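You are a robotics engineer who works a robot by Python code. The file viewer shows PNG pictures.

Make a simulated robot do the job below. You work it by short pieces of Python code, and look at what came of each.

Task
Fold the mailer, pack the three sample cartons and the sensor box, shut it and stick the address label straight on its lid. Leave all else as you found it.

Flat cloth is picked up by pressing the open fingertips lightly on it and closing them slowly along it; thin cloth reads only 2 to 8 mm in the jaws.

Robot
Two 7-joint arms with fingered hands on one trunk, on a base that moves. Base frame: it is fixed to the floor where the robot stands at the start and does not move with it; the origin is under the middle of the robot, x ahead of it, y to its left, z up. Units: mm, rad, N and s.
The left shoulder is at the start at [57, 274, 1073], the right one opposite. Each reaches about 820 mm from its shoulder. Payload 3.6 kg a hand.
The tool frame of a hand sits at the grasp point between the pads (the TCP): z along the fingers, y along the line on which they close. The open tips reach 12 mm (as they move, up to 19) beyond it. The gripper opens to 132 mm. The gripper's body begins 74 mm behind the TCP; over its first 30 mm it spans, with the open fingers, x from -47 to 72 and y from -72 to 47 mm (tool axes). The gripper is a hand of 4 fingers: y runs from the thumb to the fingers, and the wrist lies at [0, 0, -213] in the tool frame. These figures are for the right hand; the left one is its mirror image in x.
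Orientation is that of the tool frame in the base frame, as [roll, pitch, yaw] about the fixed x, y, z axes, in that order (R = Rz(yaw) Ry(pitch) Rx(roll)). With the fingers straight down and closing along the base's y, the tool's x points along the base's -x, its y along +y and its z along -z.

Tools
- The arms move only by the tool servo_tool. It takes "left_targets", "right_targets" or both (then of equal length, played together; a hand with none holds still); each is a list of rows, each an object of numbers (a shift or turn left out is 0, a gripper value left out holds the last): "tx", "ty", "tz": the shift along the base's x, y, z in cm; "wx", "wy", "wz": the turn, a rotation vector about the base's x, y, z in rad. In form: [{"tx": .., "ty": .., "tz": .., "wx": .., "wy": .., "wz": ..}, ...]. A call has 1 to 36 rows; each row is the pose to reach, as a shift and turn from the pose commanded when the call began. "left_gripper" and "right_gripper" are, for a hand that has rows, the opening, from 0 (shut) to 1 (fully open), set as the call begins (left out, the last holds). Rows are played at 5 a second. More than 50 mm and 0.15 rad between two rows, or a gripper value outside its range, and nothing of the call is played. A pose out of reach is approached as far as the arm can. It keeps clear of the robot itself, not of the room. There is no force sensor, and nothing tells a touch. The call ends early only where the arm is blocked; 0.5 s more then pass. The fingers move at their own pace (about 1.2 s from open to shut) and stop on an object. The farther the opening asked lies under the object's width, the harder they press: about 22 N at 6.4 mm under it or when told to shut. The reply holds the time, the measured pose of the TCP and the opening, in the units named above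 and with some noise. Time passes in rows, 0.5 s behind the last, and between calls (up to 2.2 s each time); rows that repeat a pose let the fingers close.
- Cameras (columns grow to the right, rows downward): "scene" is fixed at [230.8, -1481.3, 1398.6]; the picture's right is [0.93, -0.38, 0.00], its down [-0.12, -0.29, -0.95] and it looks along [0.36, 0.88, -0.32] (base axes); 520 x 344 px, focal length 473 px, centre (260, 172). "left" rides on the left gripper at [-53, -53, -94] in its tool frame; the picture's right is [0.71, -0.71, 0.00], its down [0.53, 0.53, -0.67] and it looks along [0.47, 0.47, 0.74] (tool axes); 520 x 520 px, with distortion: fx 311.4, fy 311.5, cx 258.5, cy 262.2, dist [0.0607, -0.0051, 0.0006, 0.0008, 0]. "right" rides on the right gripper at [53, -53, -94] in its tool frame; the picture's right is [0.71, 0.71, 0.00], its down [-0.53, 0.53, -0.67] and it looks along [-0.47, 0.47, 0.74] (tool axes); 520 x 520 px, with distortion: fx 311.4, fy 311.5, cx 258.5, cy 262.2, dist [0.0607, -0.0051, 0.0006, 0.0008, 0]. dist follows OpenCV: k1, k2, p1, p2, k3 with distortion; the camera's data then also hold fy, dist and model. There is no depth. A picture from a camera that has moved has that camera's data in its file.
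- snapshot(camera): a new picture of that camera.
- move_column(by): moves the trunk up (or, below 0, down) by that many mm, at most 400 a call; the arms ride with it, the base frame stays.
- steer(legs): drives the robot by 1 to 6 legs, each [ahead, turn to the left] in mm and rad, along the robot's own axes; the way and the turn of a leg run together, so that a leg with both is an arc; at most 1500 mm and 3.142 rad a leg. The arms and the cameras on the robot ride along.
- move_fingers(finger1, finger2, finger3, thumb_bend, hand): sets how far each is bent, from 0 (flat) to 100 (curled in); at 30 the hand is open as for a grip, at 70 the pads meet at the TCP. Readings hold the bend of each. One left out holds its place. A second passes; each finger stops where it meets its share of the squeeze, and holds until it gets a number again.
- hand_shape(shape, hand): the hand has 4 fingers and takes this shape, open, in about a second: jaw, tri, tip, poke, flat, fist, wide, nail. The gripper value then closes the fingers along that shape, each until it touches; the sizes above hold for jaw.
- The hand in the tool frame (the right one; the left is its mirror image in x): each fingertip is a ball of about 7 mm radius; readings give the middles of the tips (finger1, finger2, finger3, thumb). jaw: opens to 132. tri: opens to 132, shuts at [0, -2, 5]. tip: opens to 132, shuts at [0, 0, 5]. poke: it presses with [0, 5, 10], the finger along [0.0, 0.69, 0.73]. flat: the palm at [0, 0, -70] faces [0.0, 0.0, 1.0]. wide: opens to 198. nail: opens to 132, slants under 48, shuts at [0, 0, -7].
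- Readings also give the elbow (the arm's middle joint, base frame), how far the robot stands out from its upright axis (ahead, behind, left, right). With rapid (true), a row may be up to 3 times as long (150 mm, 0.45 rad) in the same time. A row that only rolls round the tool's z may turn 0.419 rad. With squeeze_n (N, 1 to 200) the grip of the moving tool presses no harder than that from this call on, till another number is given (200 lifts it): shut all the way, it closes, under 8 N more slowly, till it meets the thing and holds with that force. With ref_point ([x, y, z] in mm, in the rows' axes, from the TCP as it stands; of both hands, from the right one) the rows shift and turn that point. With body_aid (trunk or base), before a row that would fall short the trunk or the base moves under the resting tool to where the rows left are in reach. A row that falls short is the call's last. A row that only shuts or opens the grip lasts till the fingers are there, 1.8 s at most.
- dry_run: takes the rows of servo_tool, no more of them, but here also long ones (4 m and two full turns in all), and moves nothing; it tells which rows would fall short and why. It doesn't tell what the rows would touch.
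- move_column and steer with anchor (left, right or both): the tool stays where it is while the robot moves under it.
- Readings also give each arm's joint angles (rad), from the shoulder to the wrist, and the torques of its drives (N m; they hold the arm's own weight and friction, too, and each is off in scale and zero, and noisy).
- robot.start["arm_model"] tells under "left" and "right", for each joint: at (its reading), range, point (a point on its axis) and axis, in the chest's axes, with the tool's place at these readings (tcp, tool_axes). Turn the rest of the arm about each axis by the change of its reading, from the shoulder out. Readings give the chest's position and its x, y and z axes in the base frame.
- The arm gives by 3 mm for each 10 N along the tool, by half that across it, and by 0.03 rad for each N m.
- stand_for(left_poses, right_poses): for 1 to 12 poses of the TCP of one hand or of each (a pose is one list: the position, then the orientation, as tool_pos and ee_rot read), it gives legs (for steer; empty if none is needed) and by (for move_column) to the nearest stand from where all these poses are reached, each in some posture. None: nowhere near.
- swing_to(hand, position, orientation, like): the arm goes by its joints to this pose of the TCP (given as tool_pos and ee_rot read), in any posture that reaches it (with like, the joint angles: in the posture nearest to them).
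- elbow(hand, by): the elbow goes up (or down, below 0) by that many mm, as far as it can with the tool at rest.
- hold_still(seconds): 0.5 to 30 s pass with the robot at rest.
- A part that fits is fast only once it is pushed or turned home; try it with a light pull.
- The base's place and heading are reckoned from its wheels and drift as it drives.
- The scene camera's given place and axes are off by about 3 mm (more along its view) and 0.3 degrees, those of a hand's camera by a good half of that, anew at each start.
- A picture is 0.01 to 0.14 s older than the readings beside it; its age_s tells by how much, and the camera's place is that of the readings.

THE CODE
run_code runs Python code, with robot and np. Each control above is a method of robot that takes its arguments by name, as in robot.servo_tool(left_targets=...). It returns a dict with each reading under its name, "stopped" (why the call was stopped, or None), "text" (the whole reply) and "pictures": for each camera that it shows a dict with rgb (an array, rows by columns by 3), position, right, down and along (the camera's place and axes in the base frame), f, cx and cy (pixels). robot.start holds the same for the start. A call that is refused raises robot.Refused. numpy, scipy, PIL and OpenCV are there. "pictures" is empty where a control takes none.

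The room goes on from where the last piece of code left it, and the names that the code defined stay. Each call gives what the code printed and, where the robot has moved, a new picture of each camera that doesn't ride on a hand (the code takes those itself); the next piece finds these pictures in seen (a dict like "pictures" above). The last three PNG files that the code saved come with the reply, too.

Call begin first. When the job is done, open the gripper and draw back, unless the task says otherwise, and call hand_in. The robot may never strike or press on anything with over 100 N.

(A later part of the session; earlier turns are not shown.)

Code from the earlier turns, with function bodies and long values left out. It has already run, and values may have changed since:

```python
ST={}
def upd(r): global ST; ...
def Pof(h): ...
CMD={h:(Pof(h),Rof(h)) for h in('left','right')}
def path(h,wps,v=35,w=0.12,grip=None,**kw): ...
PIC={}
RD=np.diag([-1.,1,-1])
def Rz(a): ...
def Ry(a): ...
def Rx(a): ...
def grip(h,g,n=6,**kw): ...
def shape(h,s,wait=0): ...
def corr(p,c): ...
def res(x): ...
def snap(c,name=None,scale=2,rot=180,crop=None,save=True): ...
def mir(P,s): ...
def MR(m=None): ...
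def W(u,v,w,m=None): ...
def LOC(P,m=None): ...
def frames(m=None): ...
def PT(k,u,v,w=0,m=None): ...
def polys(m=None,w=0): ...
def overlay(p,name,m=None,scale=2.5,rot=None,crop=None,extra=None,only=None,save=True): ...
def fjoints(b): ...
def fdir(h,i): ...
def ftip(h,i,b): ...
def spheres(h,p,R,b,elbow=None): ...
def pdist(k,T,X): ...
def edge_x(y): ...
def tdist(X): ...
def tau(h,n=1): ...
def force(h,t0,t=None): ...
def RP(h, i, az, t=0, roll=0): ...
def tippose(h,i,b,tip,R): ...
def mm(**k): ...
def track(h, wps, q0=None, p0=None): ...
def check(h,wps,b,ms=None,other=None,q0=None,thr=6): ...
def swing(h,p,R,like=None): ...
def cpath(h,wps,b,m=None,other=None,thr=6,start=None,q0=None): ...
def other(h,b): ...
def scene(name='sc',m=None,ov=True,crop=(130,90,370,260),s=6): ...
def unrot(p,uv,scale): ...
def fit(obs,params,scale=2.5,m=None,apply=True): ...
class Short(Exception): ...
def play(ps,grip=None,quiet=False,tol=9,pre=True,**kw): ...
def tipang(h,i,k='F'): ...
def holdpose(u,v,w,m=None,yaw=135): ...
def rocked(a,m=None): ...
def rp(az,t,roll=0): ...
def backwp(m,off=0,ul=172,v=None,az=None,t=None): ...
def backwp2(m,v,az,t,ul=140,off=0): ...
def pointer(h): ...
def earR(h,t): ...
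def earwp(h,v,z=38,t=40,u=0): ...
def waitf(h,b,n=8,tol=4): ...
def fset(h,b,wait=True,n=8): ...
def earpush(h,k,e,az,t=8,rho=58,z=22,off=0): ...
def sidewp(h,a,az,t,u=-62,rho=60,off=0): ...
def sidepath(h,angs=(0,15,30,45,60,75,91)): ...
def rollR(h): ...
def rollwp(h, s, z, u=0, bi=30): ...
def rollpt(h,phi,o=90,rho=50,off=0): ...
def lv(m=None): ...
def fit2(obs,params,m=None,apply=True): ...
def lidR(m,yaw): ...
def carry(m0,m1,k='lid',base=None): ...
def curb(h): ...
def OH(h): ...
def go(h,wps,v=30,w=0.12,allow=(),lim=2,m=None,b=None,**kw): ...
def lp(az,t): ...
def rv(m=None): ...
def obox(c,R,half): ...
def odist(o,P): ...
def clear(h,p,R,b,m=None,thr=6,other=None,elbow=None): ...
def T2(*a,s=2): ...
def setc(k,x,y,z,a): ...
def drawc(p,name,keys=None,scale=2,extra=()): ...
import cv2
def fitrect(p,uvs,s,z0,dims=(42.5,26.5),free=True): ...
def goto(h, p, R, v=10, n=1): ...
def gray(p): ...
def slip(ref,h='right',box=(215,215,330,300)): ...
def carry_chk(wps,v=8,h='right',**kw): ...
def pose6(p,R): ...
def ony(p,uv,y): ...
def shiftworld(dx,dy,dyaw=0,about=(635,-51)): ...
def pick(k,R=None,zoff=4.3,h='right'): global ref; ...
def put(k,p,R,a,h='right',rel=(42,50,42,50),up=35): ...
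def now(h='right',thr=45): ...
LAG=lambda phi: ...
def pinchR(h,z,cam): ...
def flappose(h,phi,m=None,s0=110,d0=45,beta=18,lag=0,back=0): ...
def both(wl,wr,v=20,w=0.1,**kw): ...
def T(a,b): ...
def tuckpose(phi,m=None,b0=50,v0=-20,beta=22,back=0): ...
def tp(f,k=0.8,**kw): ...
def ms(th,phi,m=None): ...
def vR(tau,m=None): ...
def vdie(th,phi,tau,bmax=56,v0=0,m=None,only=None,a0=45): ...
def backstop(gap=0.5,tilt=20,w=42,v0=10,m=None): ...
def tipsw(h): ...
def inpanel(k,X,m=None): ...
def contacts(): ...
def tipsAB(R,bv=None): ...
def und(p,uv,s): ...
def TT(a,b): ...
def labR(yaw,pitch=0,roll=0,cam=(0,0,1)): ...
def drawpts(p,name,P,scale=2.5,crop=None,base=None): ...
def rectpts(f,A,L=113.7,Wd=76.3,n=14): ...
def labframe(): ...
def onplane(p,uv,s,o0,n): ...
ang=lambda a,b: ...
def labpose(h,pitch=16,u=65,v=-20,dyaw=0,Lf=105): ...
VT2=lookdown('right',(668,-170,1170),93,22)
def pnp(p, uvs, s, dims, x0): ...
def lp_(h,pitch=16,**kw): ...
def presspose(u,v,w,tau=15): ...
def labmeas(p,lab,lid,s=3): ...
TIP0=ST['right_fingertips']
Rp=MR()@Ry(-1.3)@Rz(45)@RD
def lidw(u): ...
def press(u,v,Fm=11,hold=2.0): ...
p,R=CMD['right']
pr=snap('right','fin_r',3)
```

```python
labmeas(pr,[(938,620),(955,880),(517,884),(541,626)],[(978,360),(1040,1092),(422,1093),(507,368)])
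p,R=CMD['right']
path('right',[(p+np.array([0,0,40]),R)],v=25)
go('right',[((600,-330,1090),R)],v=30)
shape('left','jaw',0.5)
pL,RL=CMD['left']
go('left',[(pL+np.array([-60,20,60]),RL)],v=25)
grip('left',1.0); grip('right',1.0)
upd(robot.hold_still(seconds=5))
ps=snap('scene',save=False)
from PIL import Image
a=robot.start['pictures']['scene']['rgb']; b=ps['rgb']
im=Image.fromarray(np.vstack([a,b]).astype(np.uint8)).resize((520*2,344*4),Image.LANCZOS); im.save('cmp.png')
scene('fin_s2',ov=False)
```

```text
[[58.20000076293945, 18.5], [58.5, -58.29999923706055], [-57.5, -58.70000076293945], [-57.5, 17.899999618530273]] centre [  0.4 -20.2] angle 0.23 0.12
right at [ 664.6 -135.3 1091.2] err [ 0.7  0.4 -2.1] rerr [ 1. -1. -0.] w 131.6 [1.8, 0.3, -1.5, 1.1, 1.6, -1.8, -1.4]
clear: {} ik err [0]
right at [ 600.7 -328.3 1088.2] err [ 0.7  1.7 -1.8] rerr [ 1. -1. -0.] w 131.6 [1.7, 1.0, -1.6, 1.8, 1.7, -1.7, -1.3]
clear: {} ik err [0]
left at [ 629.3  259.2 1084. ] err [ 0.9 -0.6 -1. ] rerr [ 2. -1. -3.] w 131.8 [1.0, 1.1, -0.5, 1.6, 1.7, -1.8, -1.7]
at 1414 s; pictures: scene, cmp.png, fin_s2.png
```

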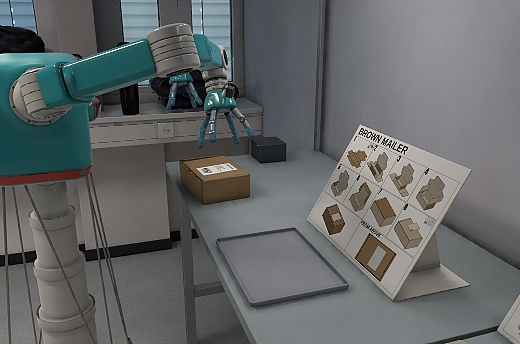

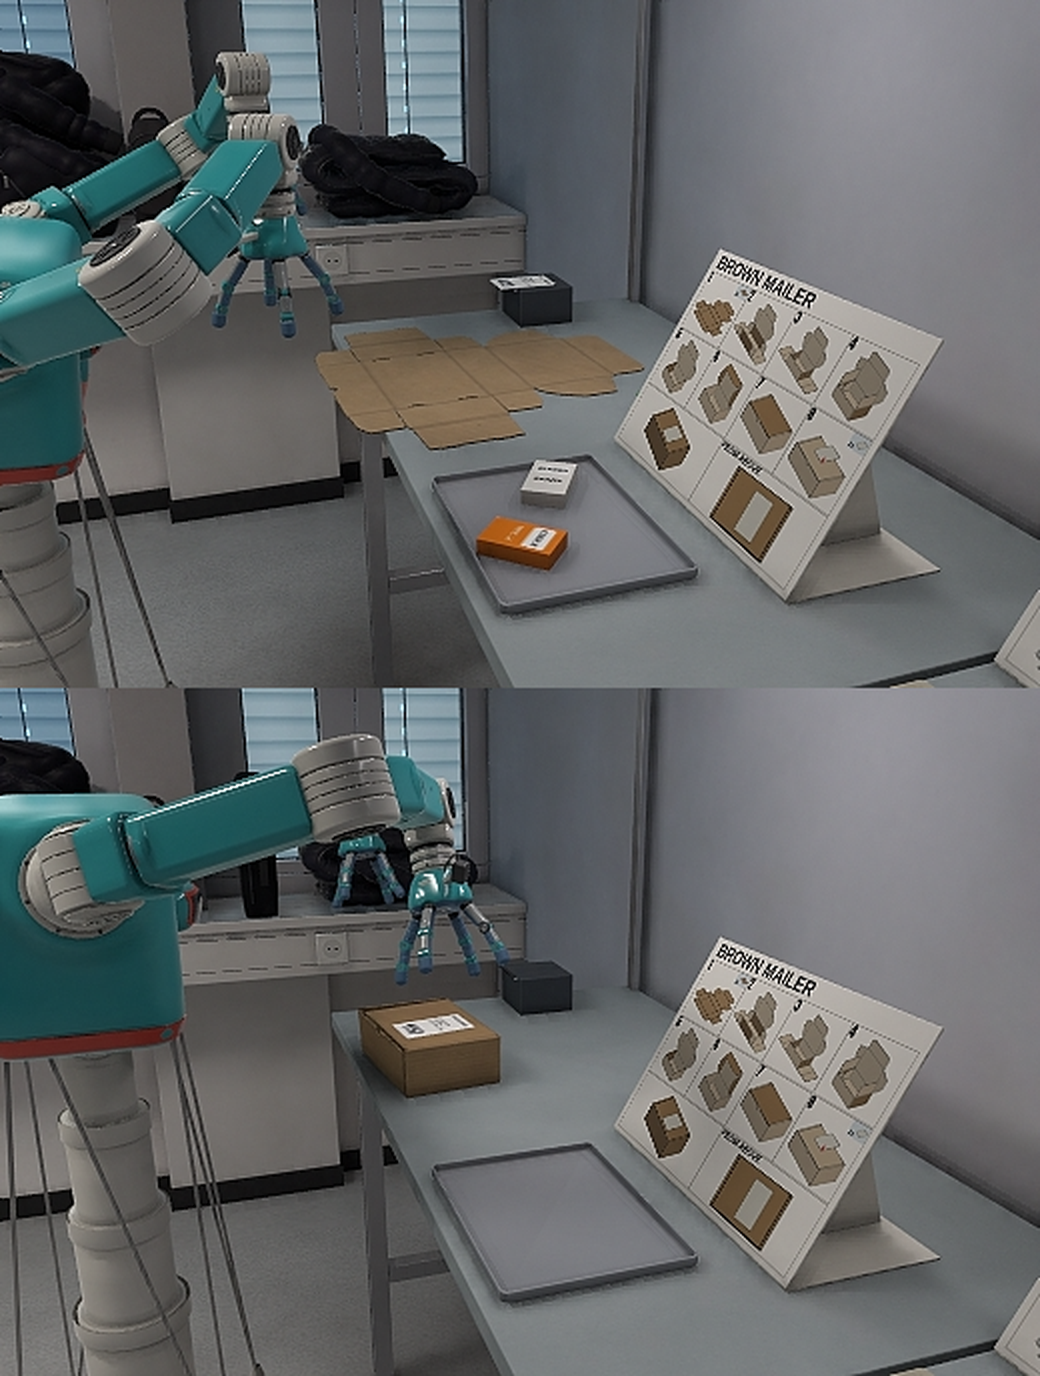

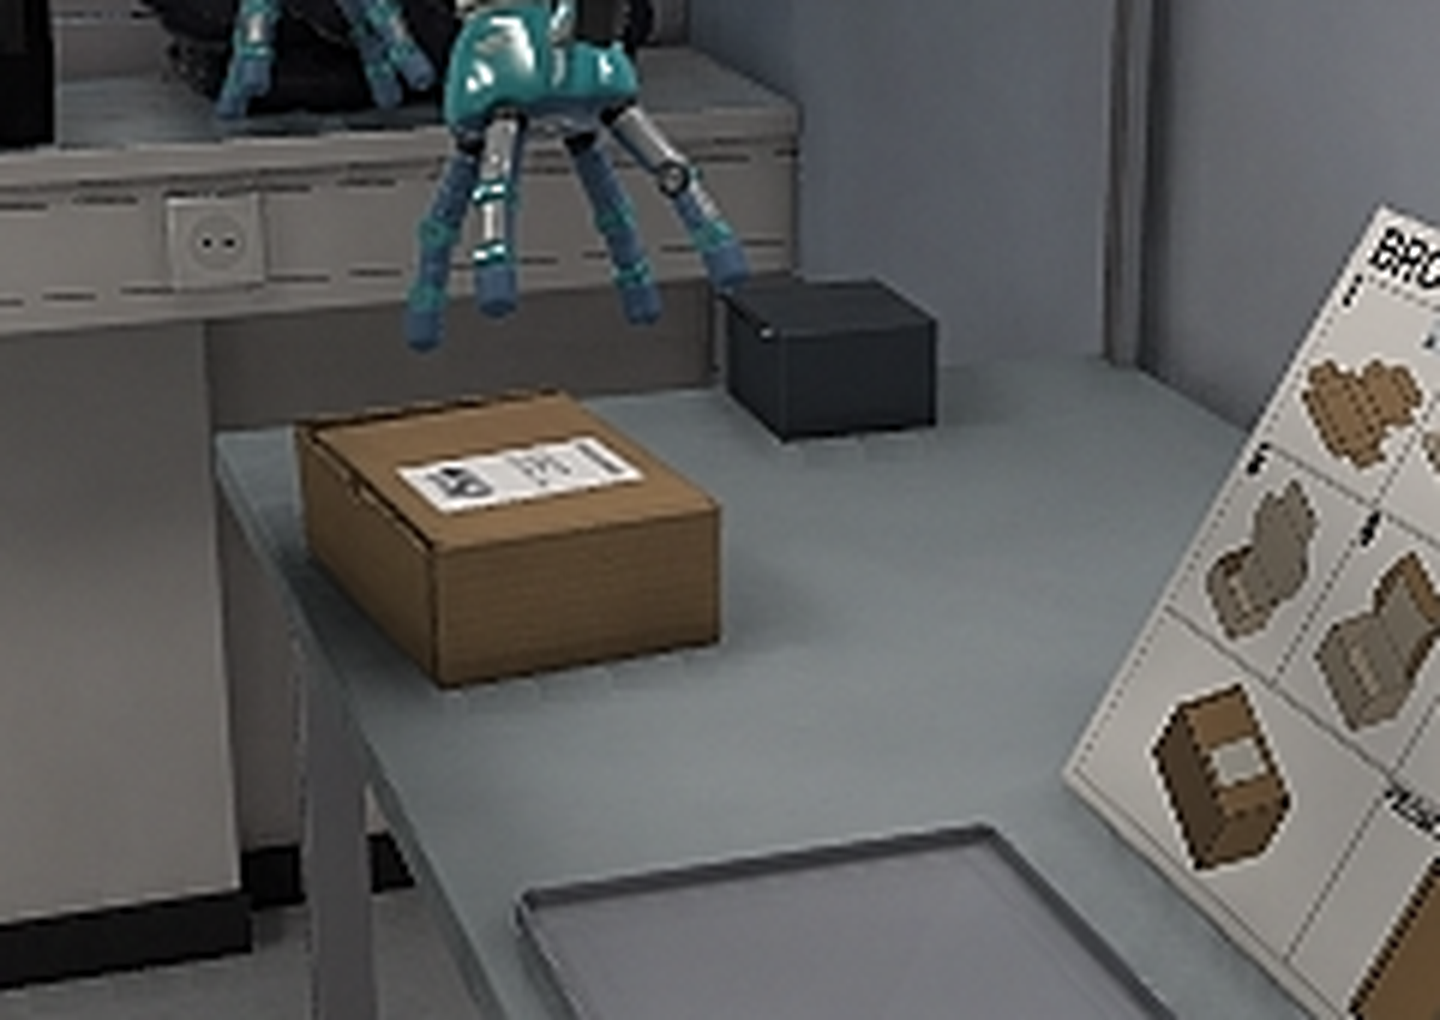

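```python
print(list(PIC.keys()))
import os,glob,time
fs=sorted(glob.glob('*.png'),key=os.path.getmtime)
print([f for f in fs])
Image.fromarray(a.astype(np.uint8)).crop((200,210,370,320)).resize((1360,880),Image.LANCZOS).save('st_tray.png')
print(list(robot.start['pictures'].keys()))
```

```text
['b1', 'v1', 'v2', 'v3', 'v4', 'h_b100', 'h_jaw', 'h_flat', 'h_poke', 'h_tip', 'h_nail', 'h_nail.3', 'h_nail0', 'h_tip.3', 'h_tip0', 'h_b0', 'h_b30', 'h_b50', 'h_b60', 'h_b70', 'cal', 'left', 'scene', 'right', 'l', 'r', 'r0', 'r1', 'fin_r', 'fin_l']
['scene.png', 'b1.png', 'z1.png', 'z2.png', 'v1.png', 'v2.png', 'v3.png', 'v4.png', 'full.png', 'hands.png', 'hands2.png', 'ortho.png', 'right.png', 'left.png', 'o2.png', 'r1.png', 'r0.png', 'l2.png', 'lz.png', 'o1.png', 'l0.png', 'sc.png', 'l.png', 'r.png', 'fin_r.png', 'fin_l.png', 'fin_s.png', 'cmp.png', 'fin_s2.png']
['scene', 'right', 'left']
at 1414 s; pictures: st_tray.png
```

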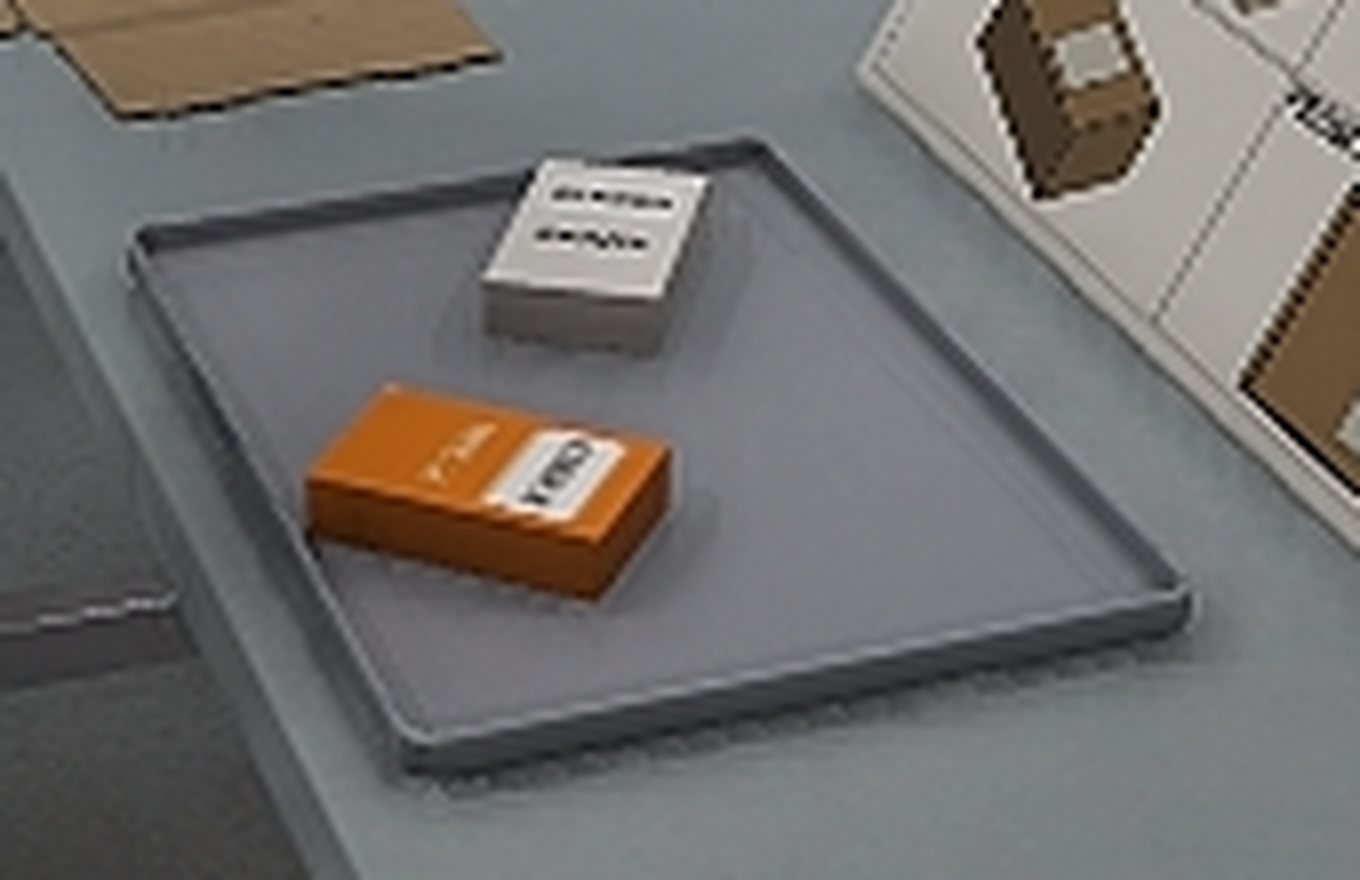

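```python
def sheet(names,out,cols=3,sz=520):
    ims=[Image.open(n).convert('RGB') for n in names]
    rows=(len(ims)+cols-1)//cols
    S=Image.new('RGB',(cols*sz,rows*sz))
    for i,im in enumerate(ims):
        im=im.copy(); im.thumbnail((sz,sz)); S.paste(im,((i%cols)*sz,(i//cols)*sz))
    S.save(out)
sheet(['b1.png','v1.png','v2.png','v3.png','v4.png','full.png','ortho.png','z1.png','z2.png'],'sh1.png')
sheet(['right.png','left.png','o2.png','r1.png','r0.png','l2.png','lz.png','o1.png','l0.png'],'sh2.png')
```

```text
at 1414 s; pictures: sh1.png, sh2.png
```

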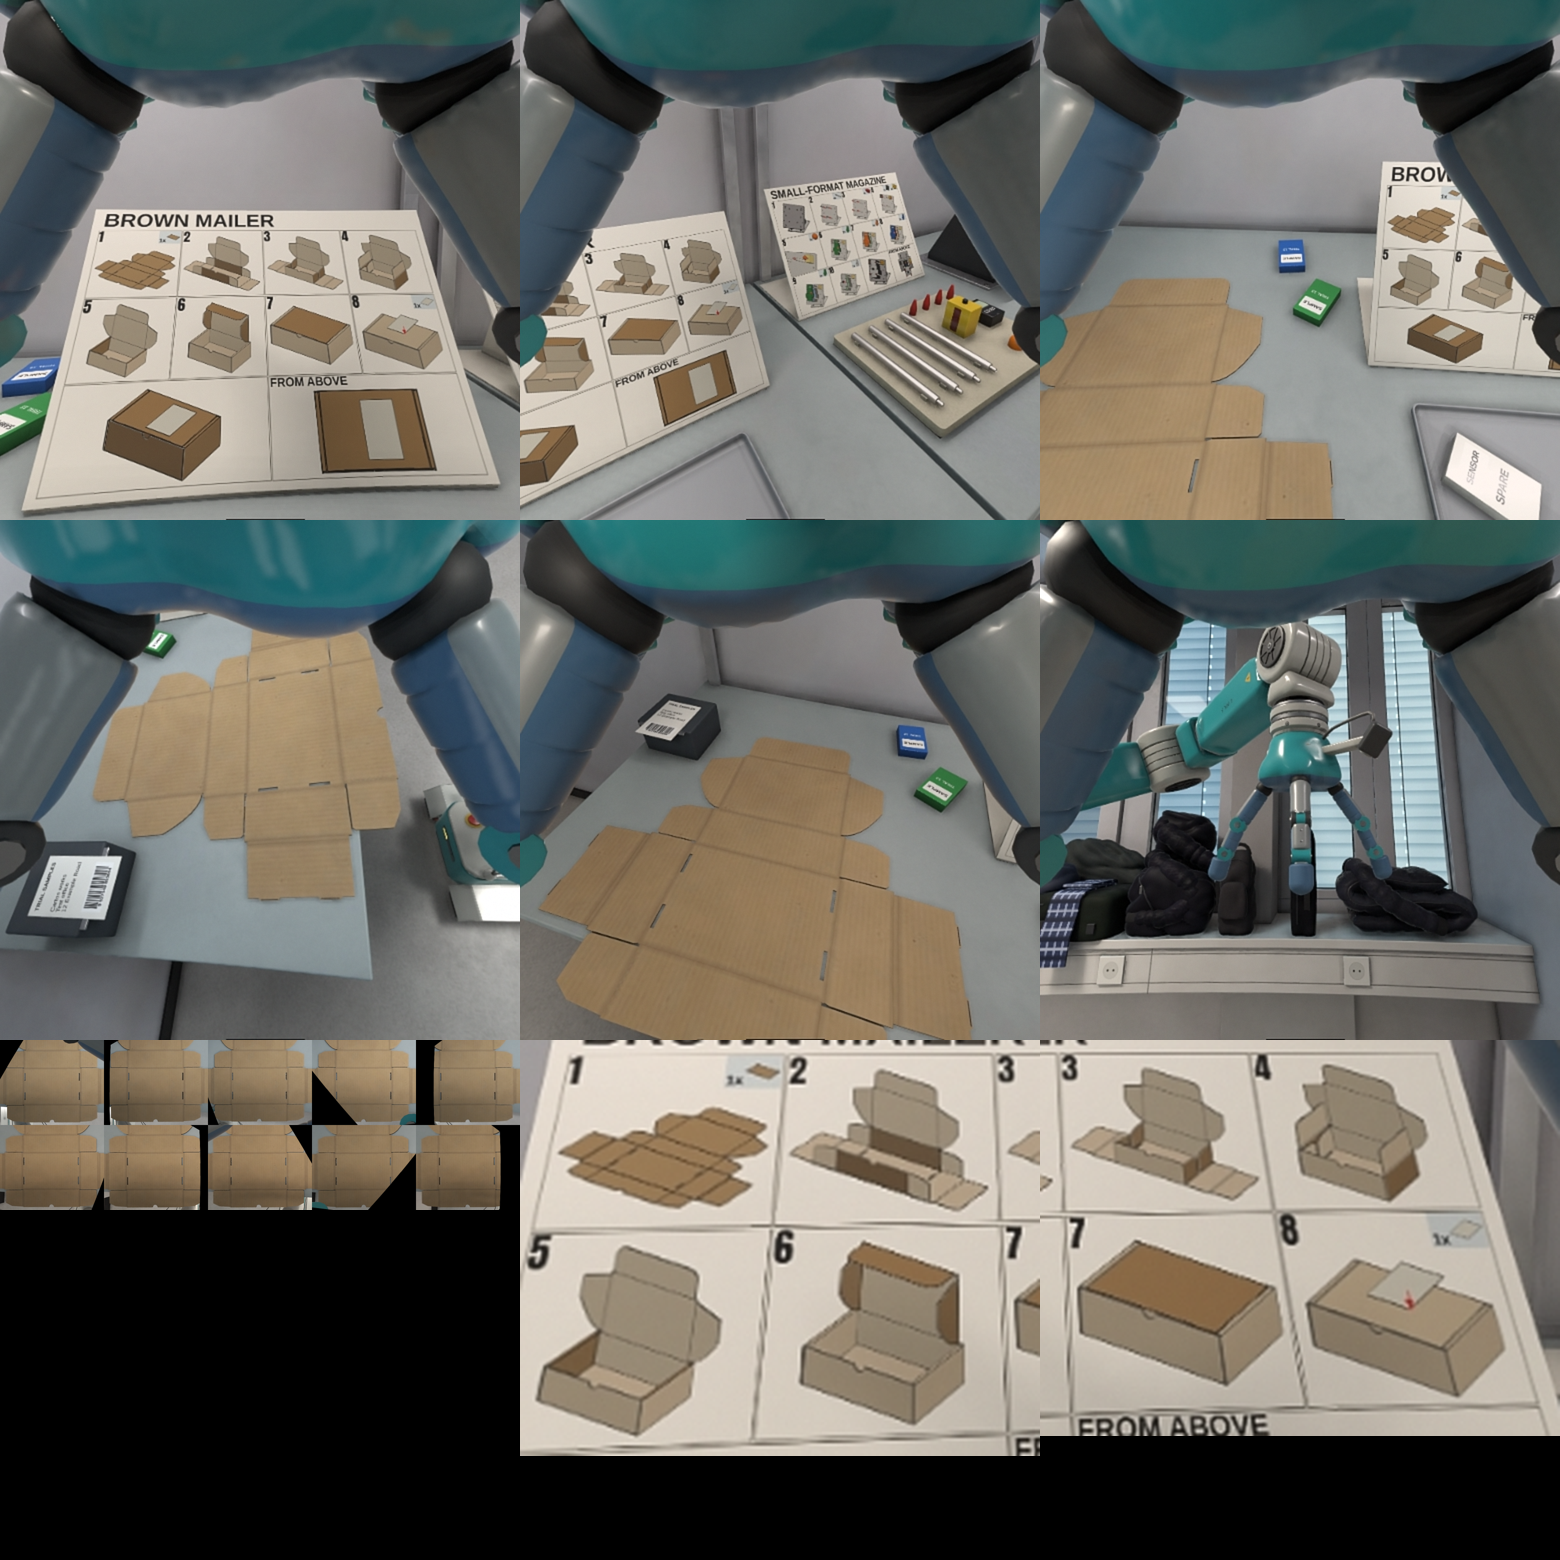

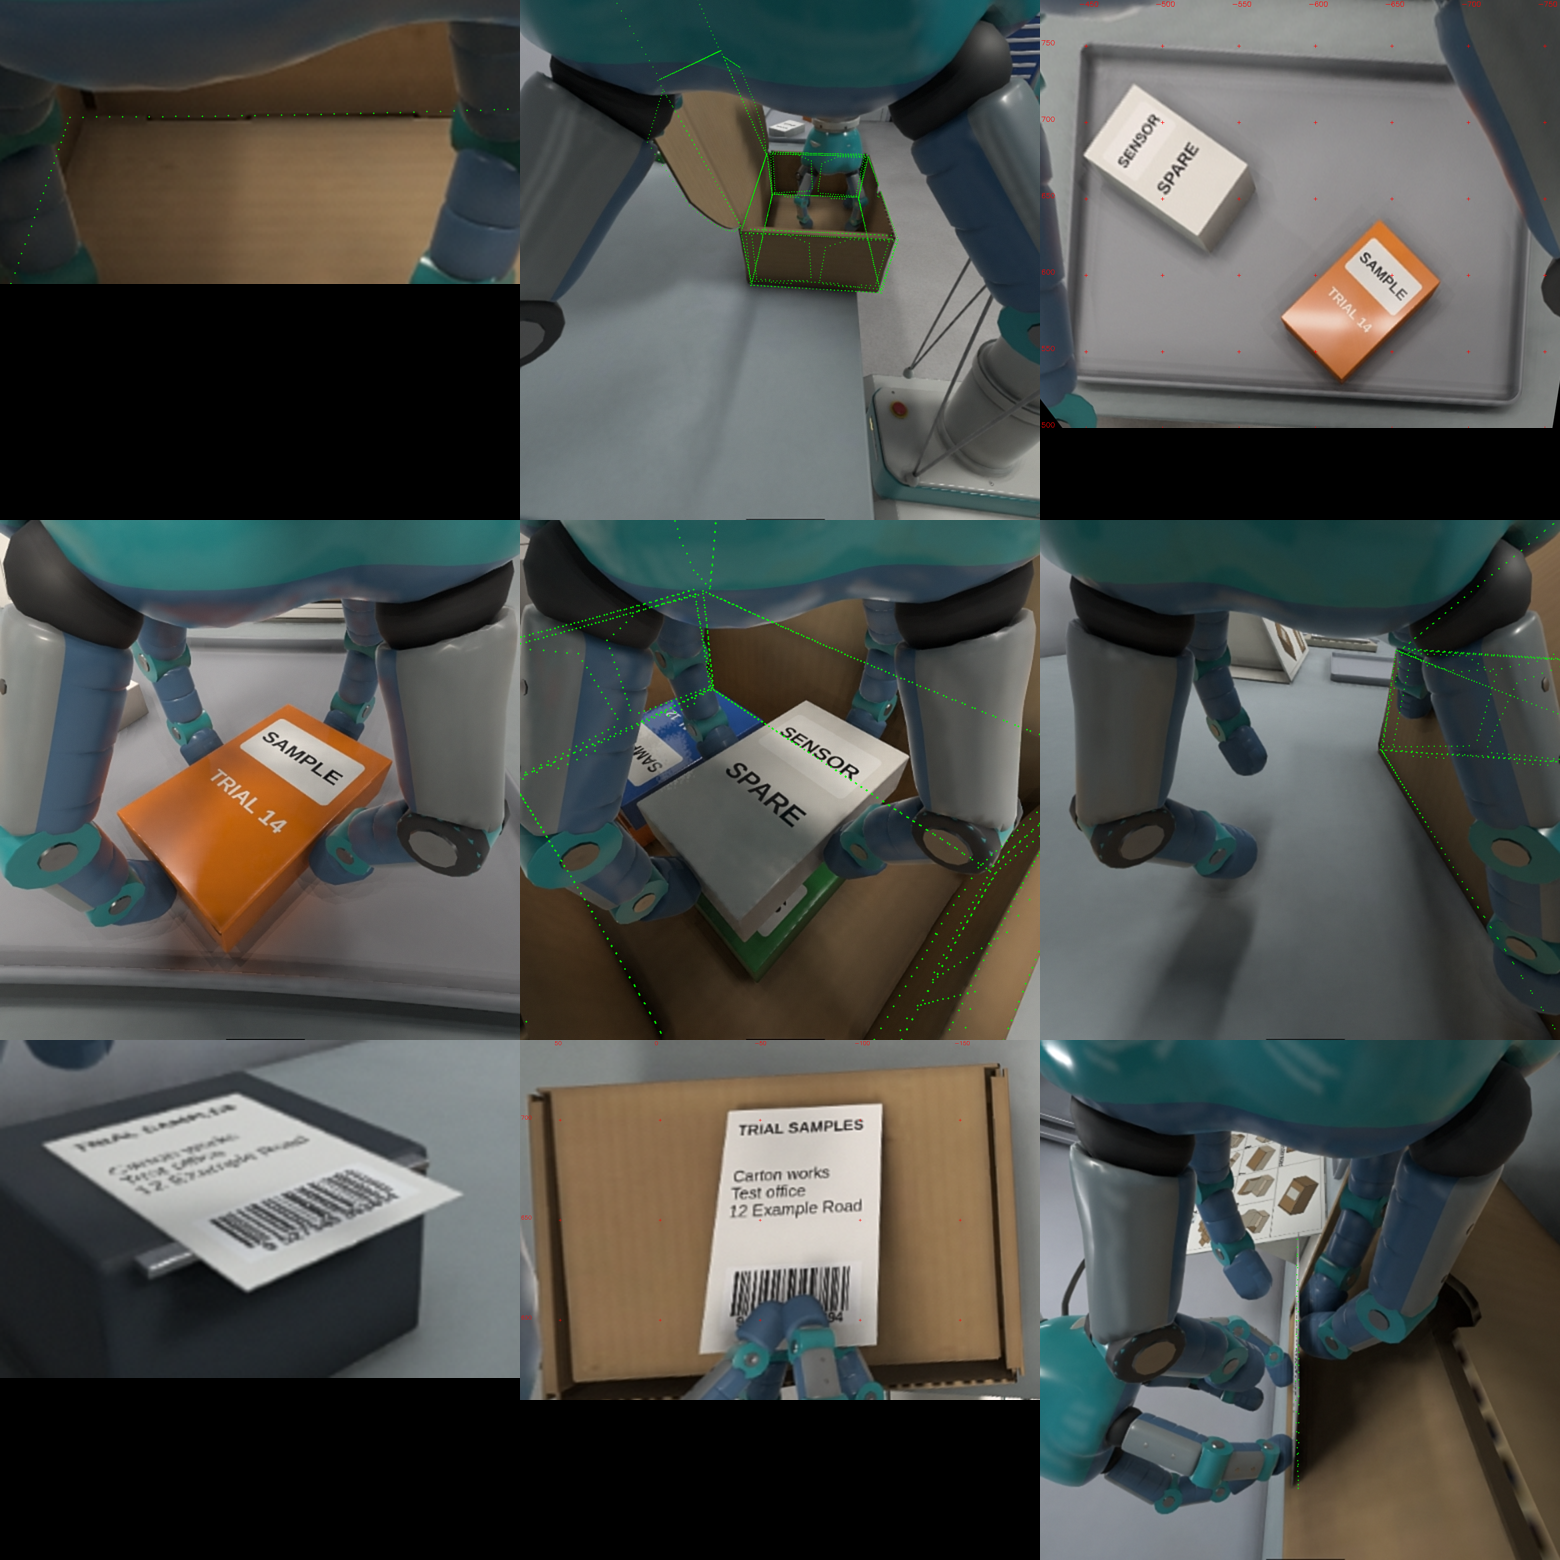

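Request:
hand_in()

```text
Handed in.
```

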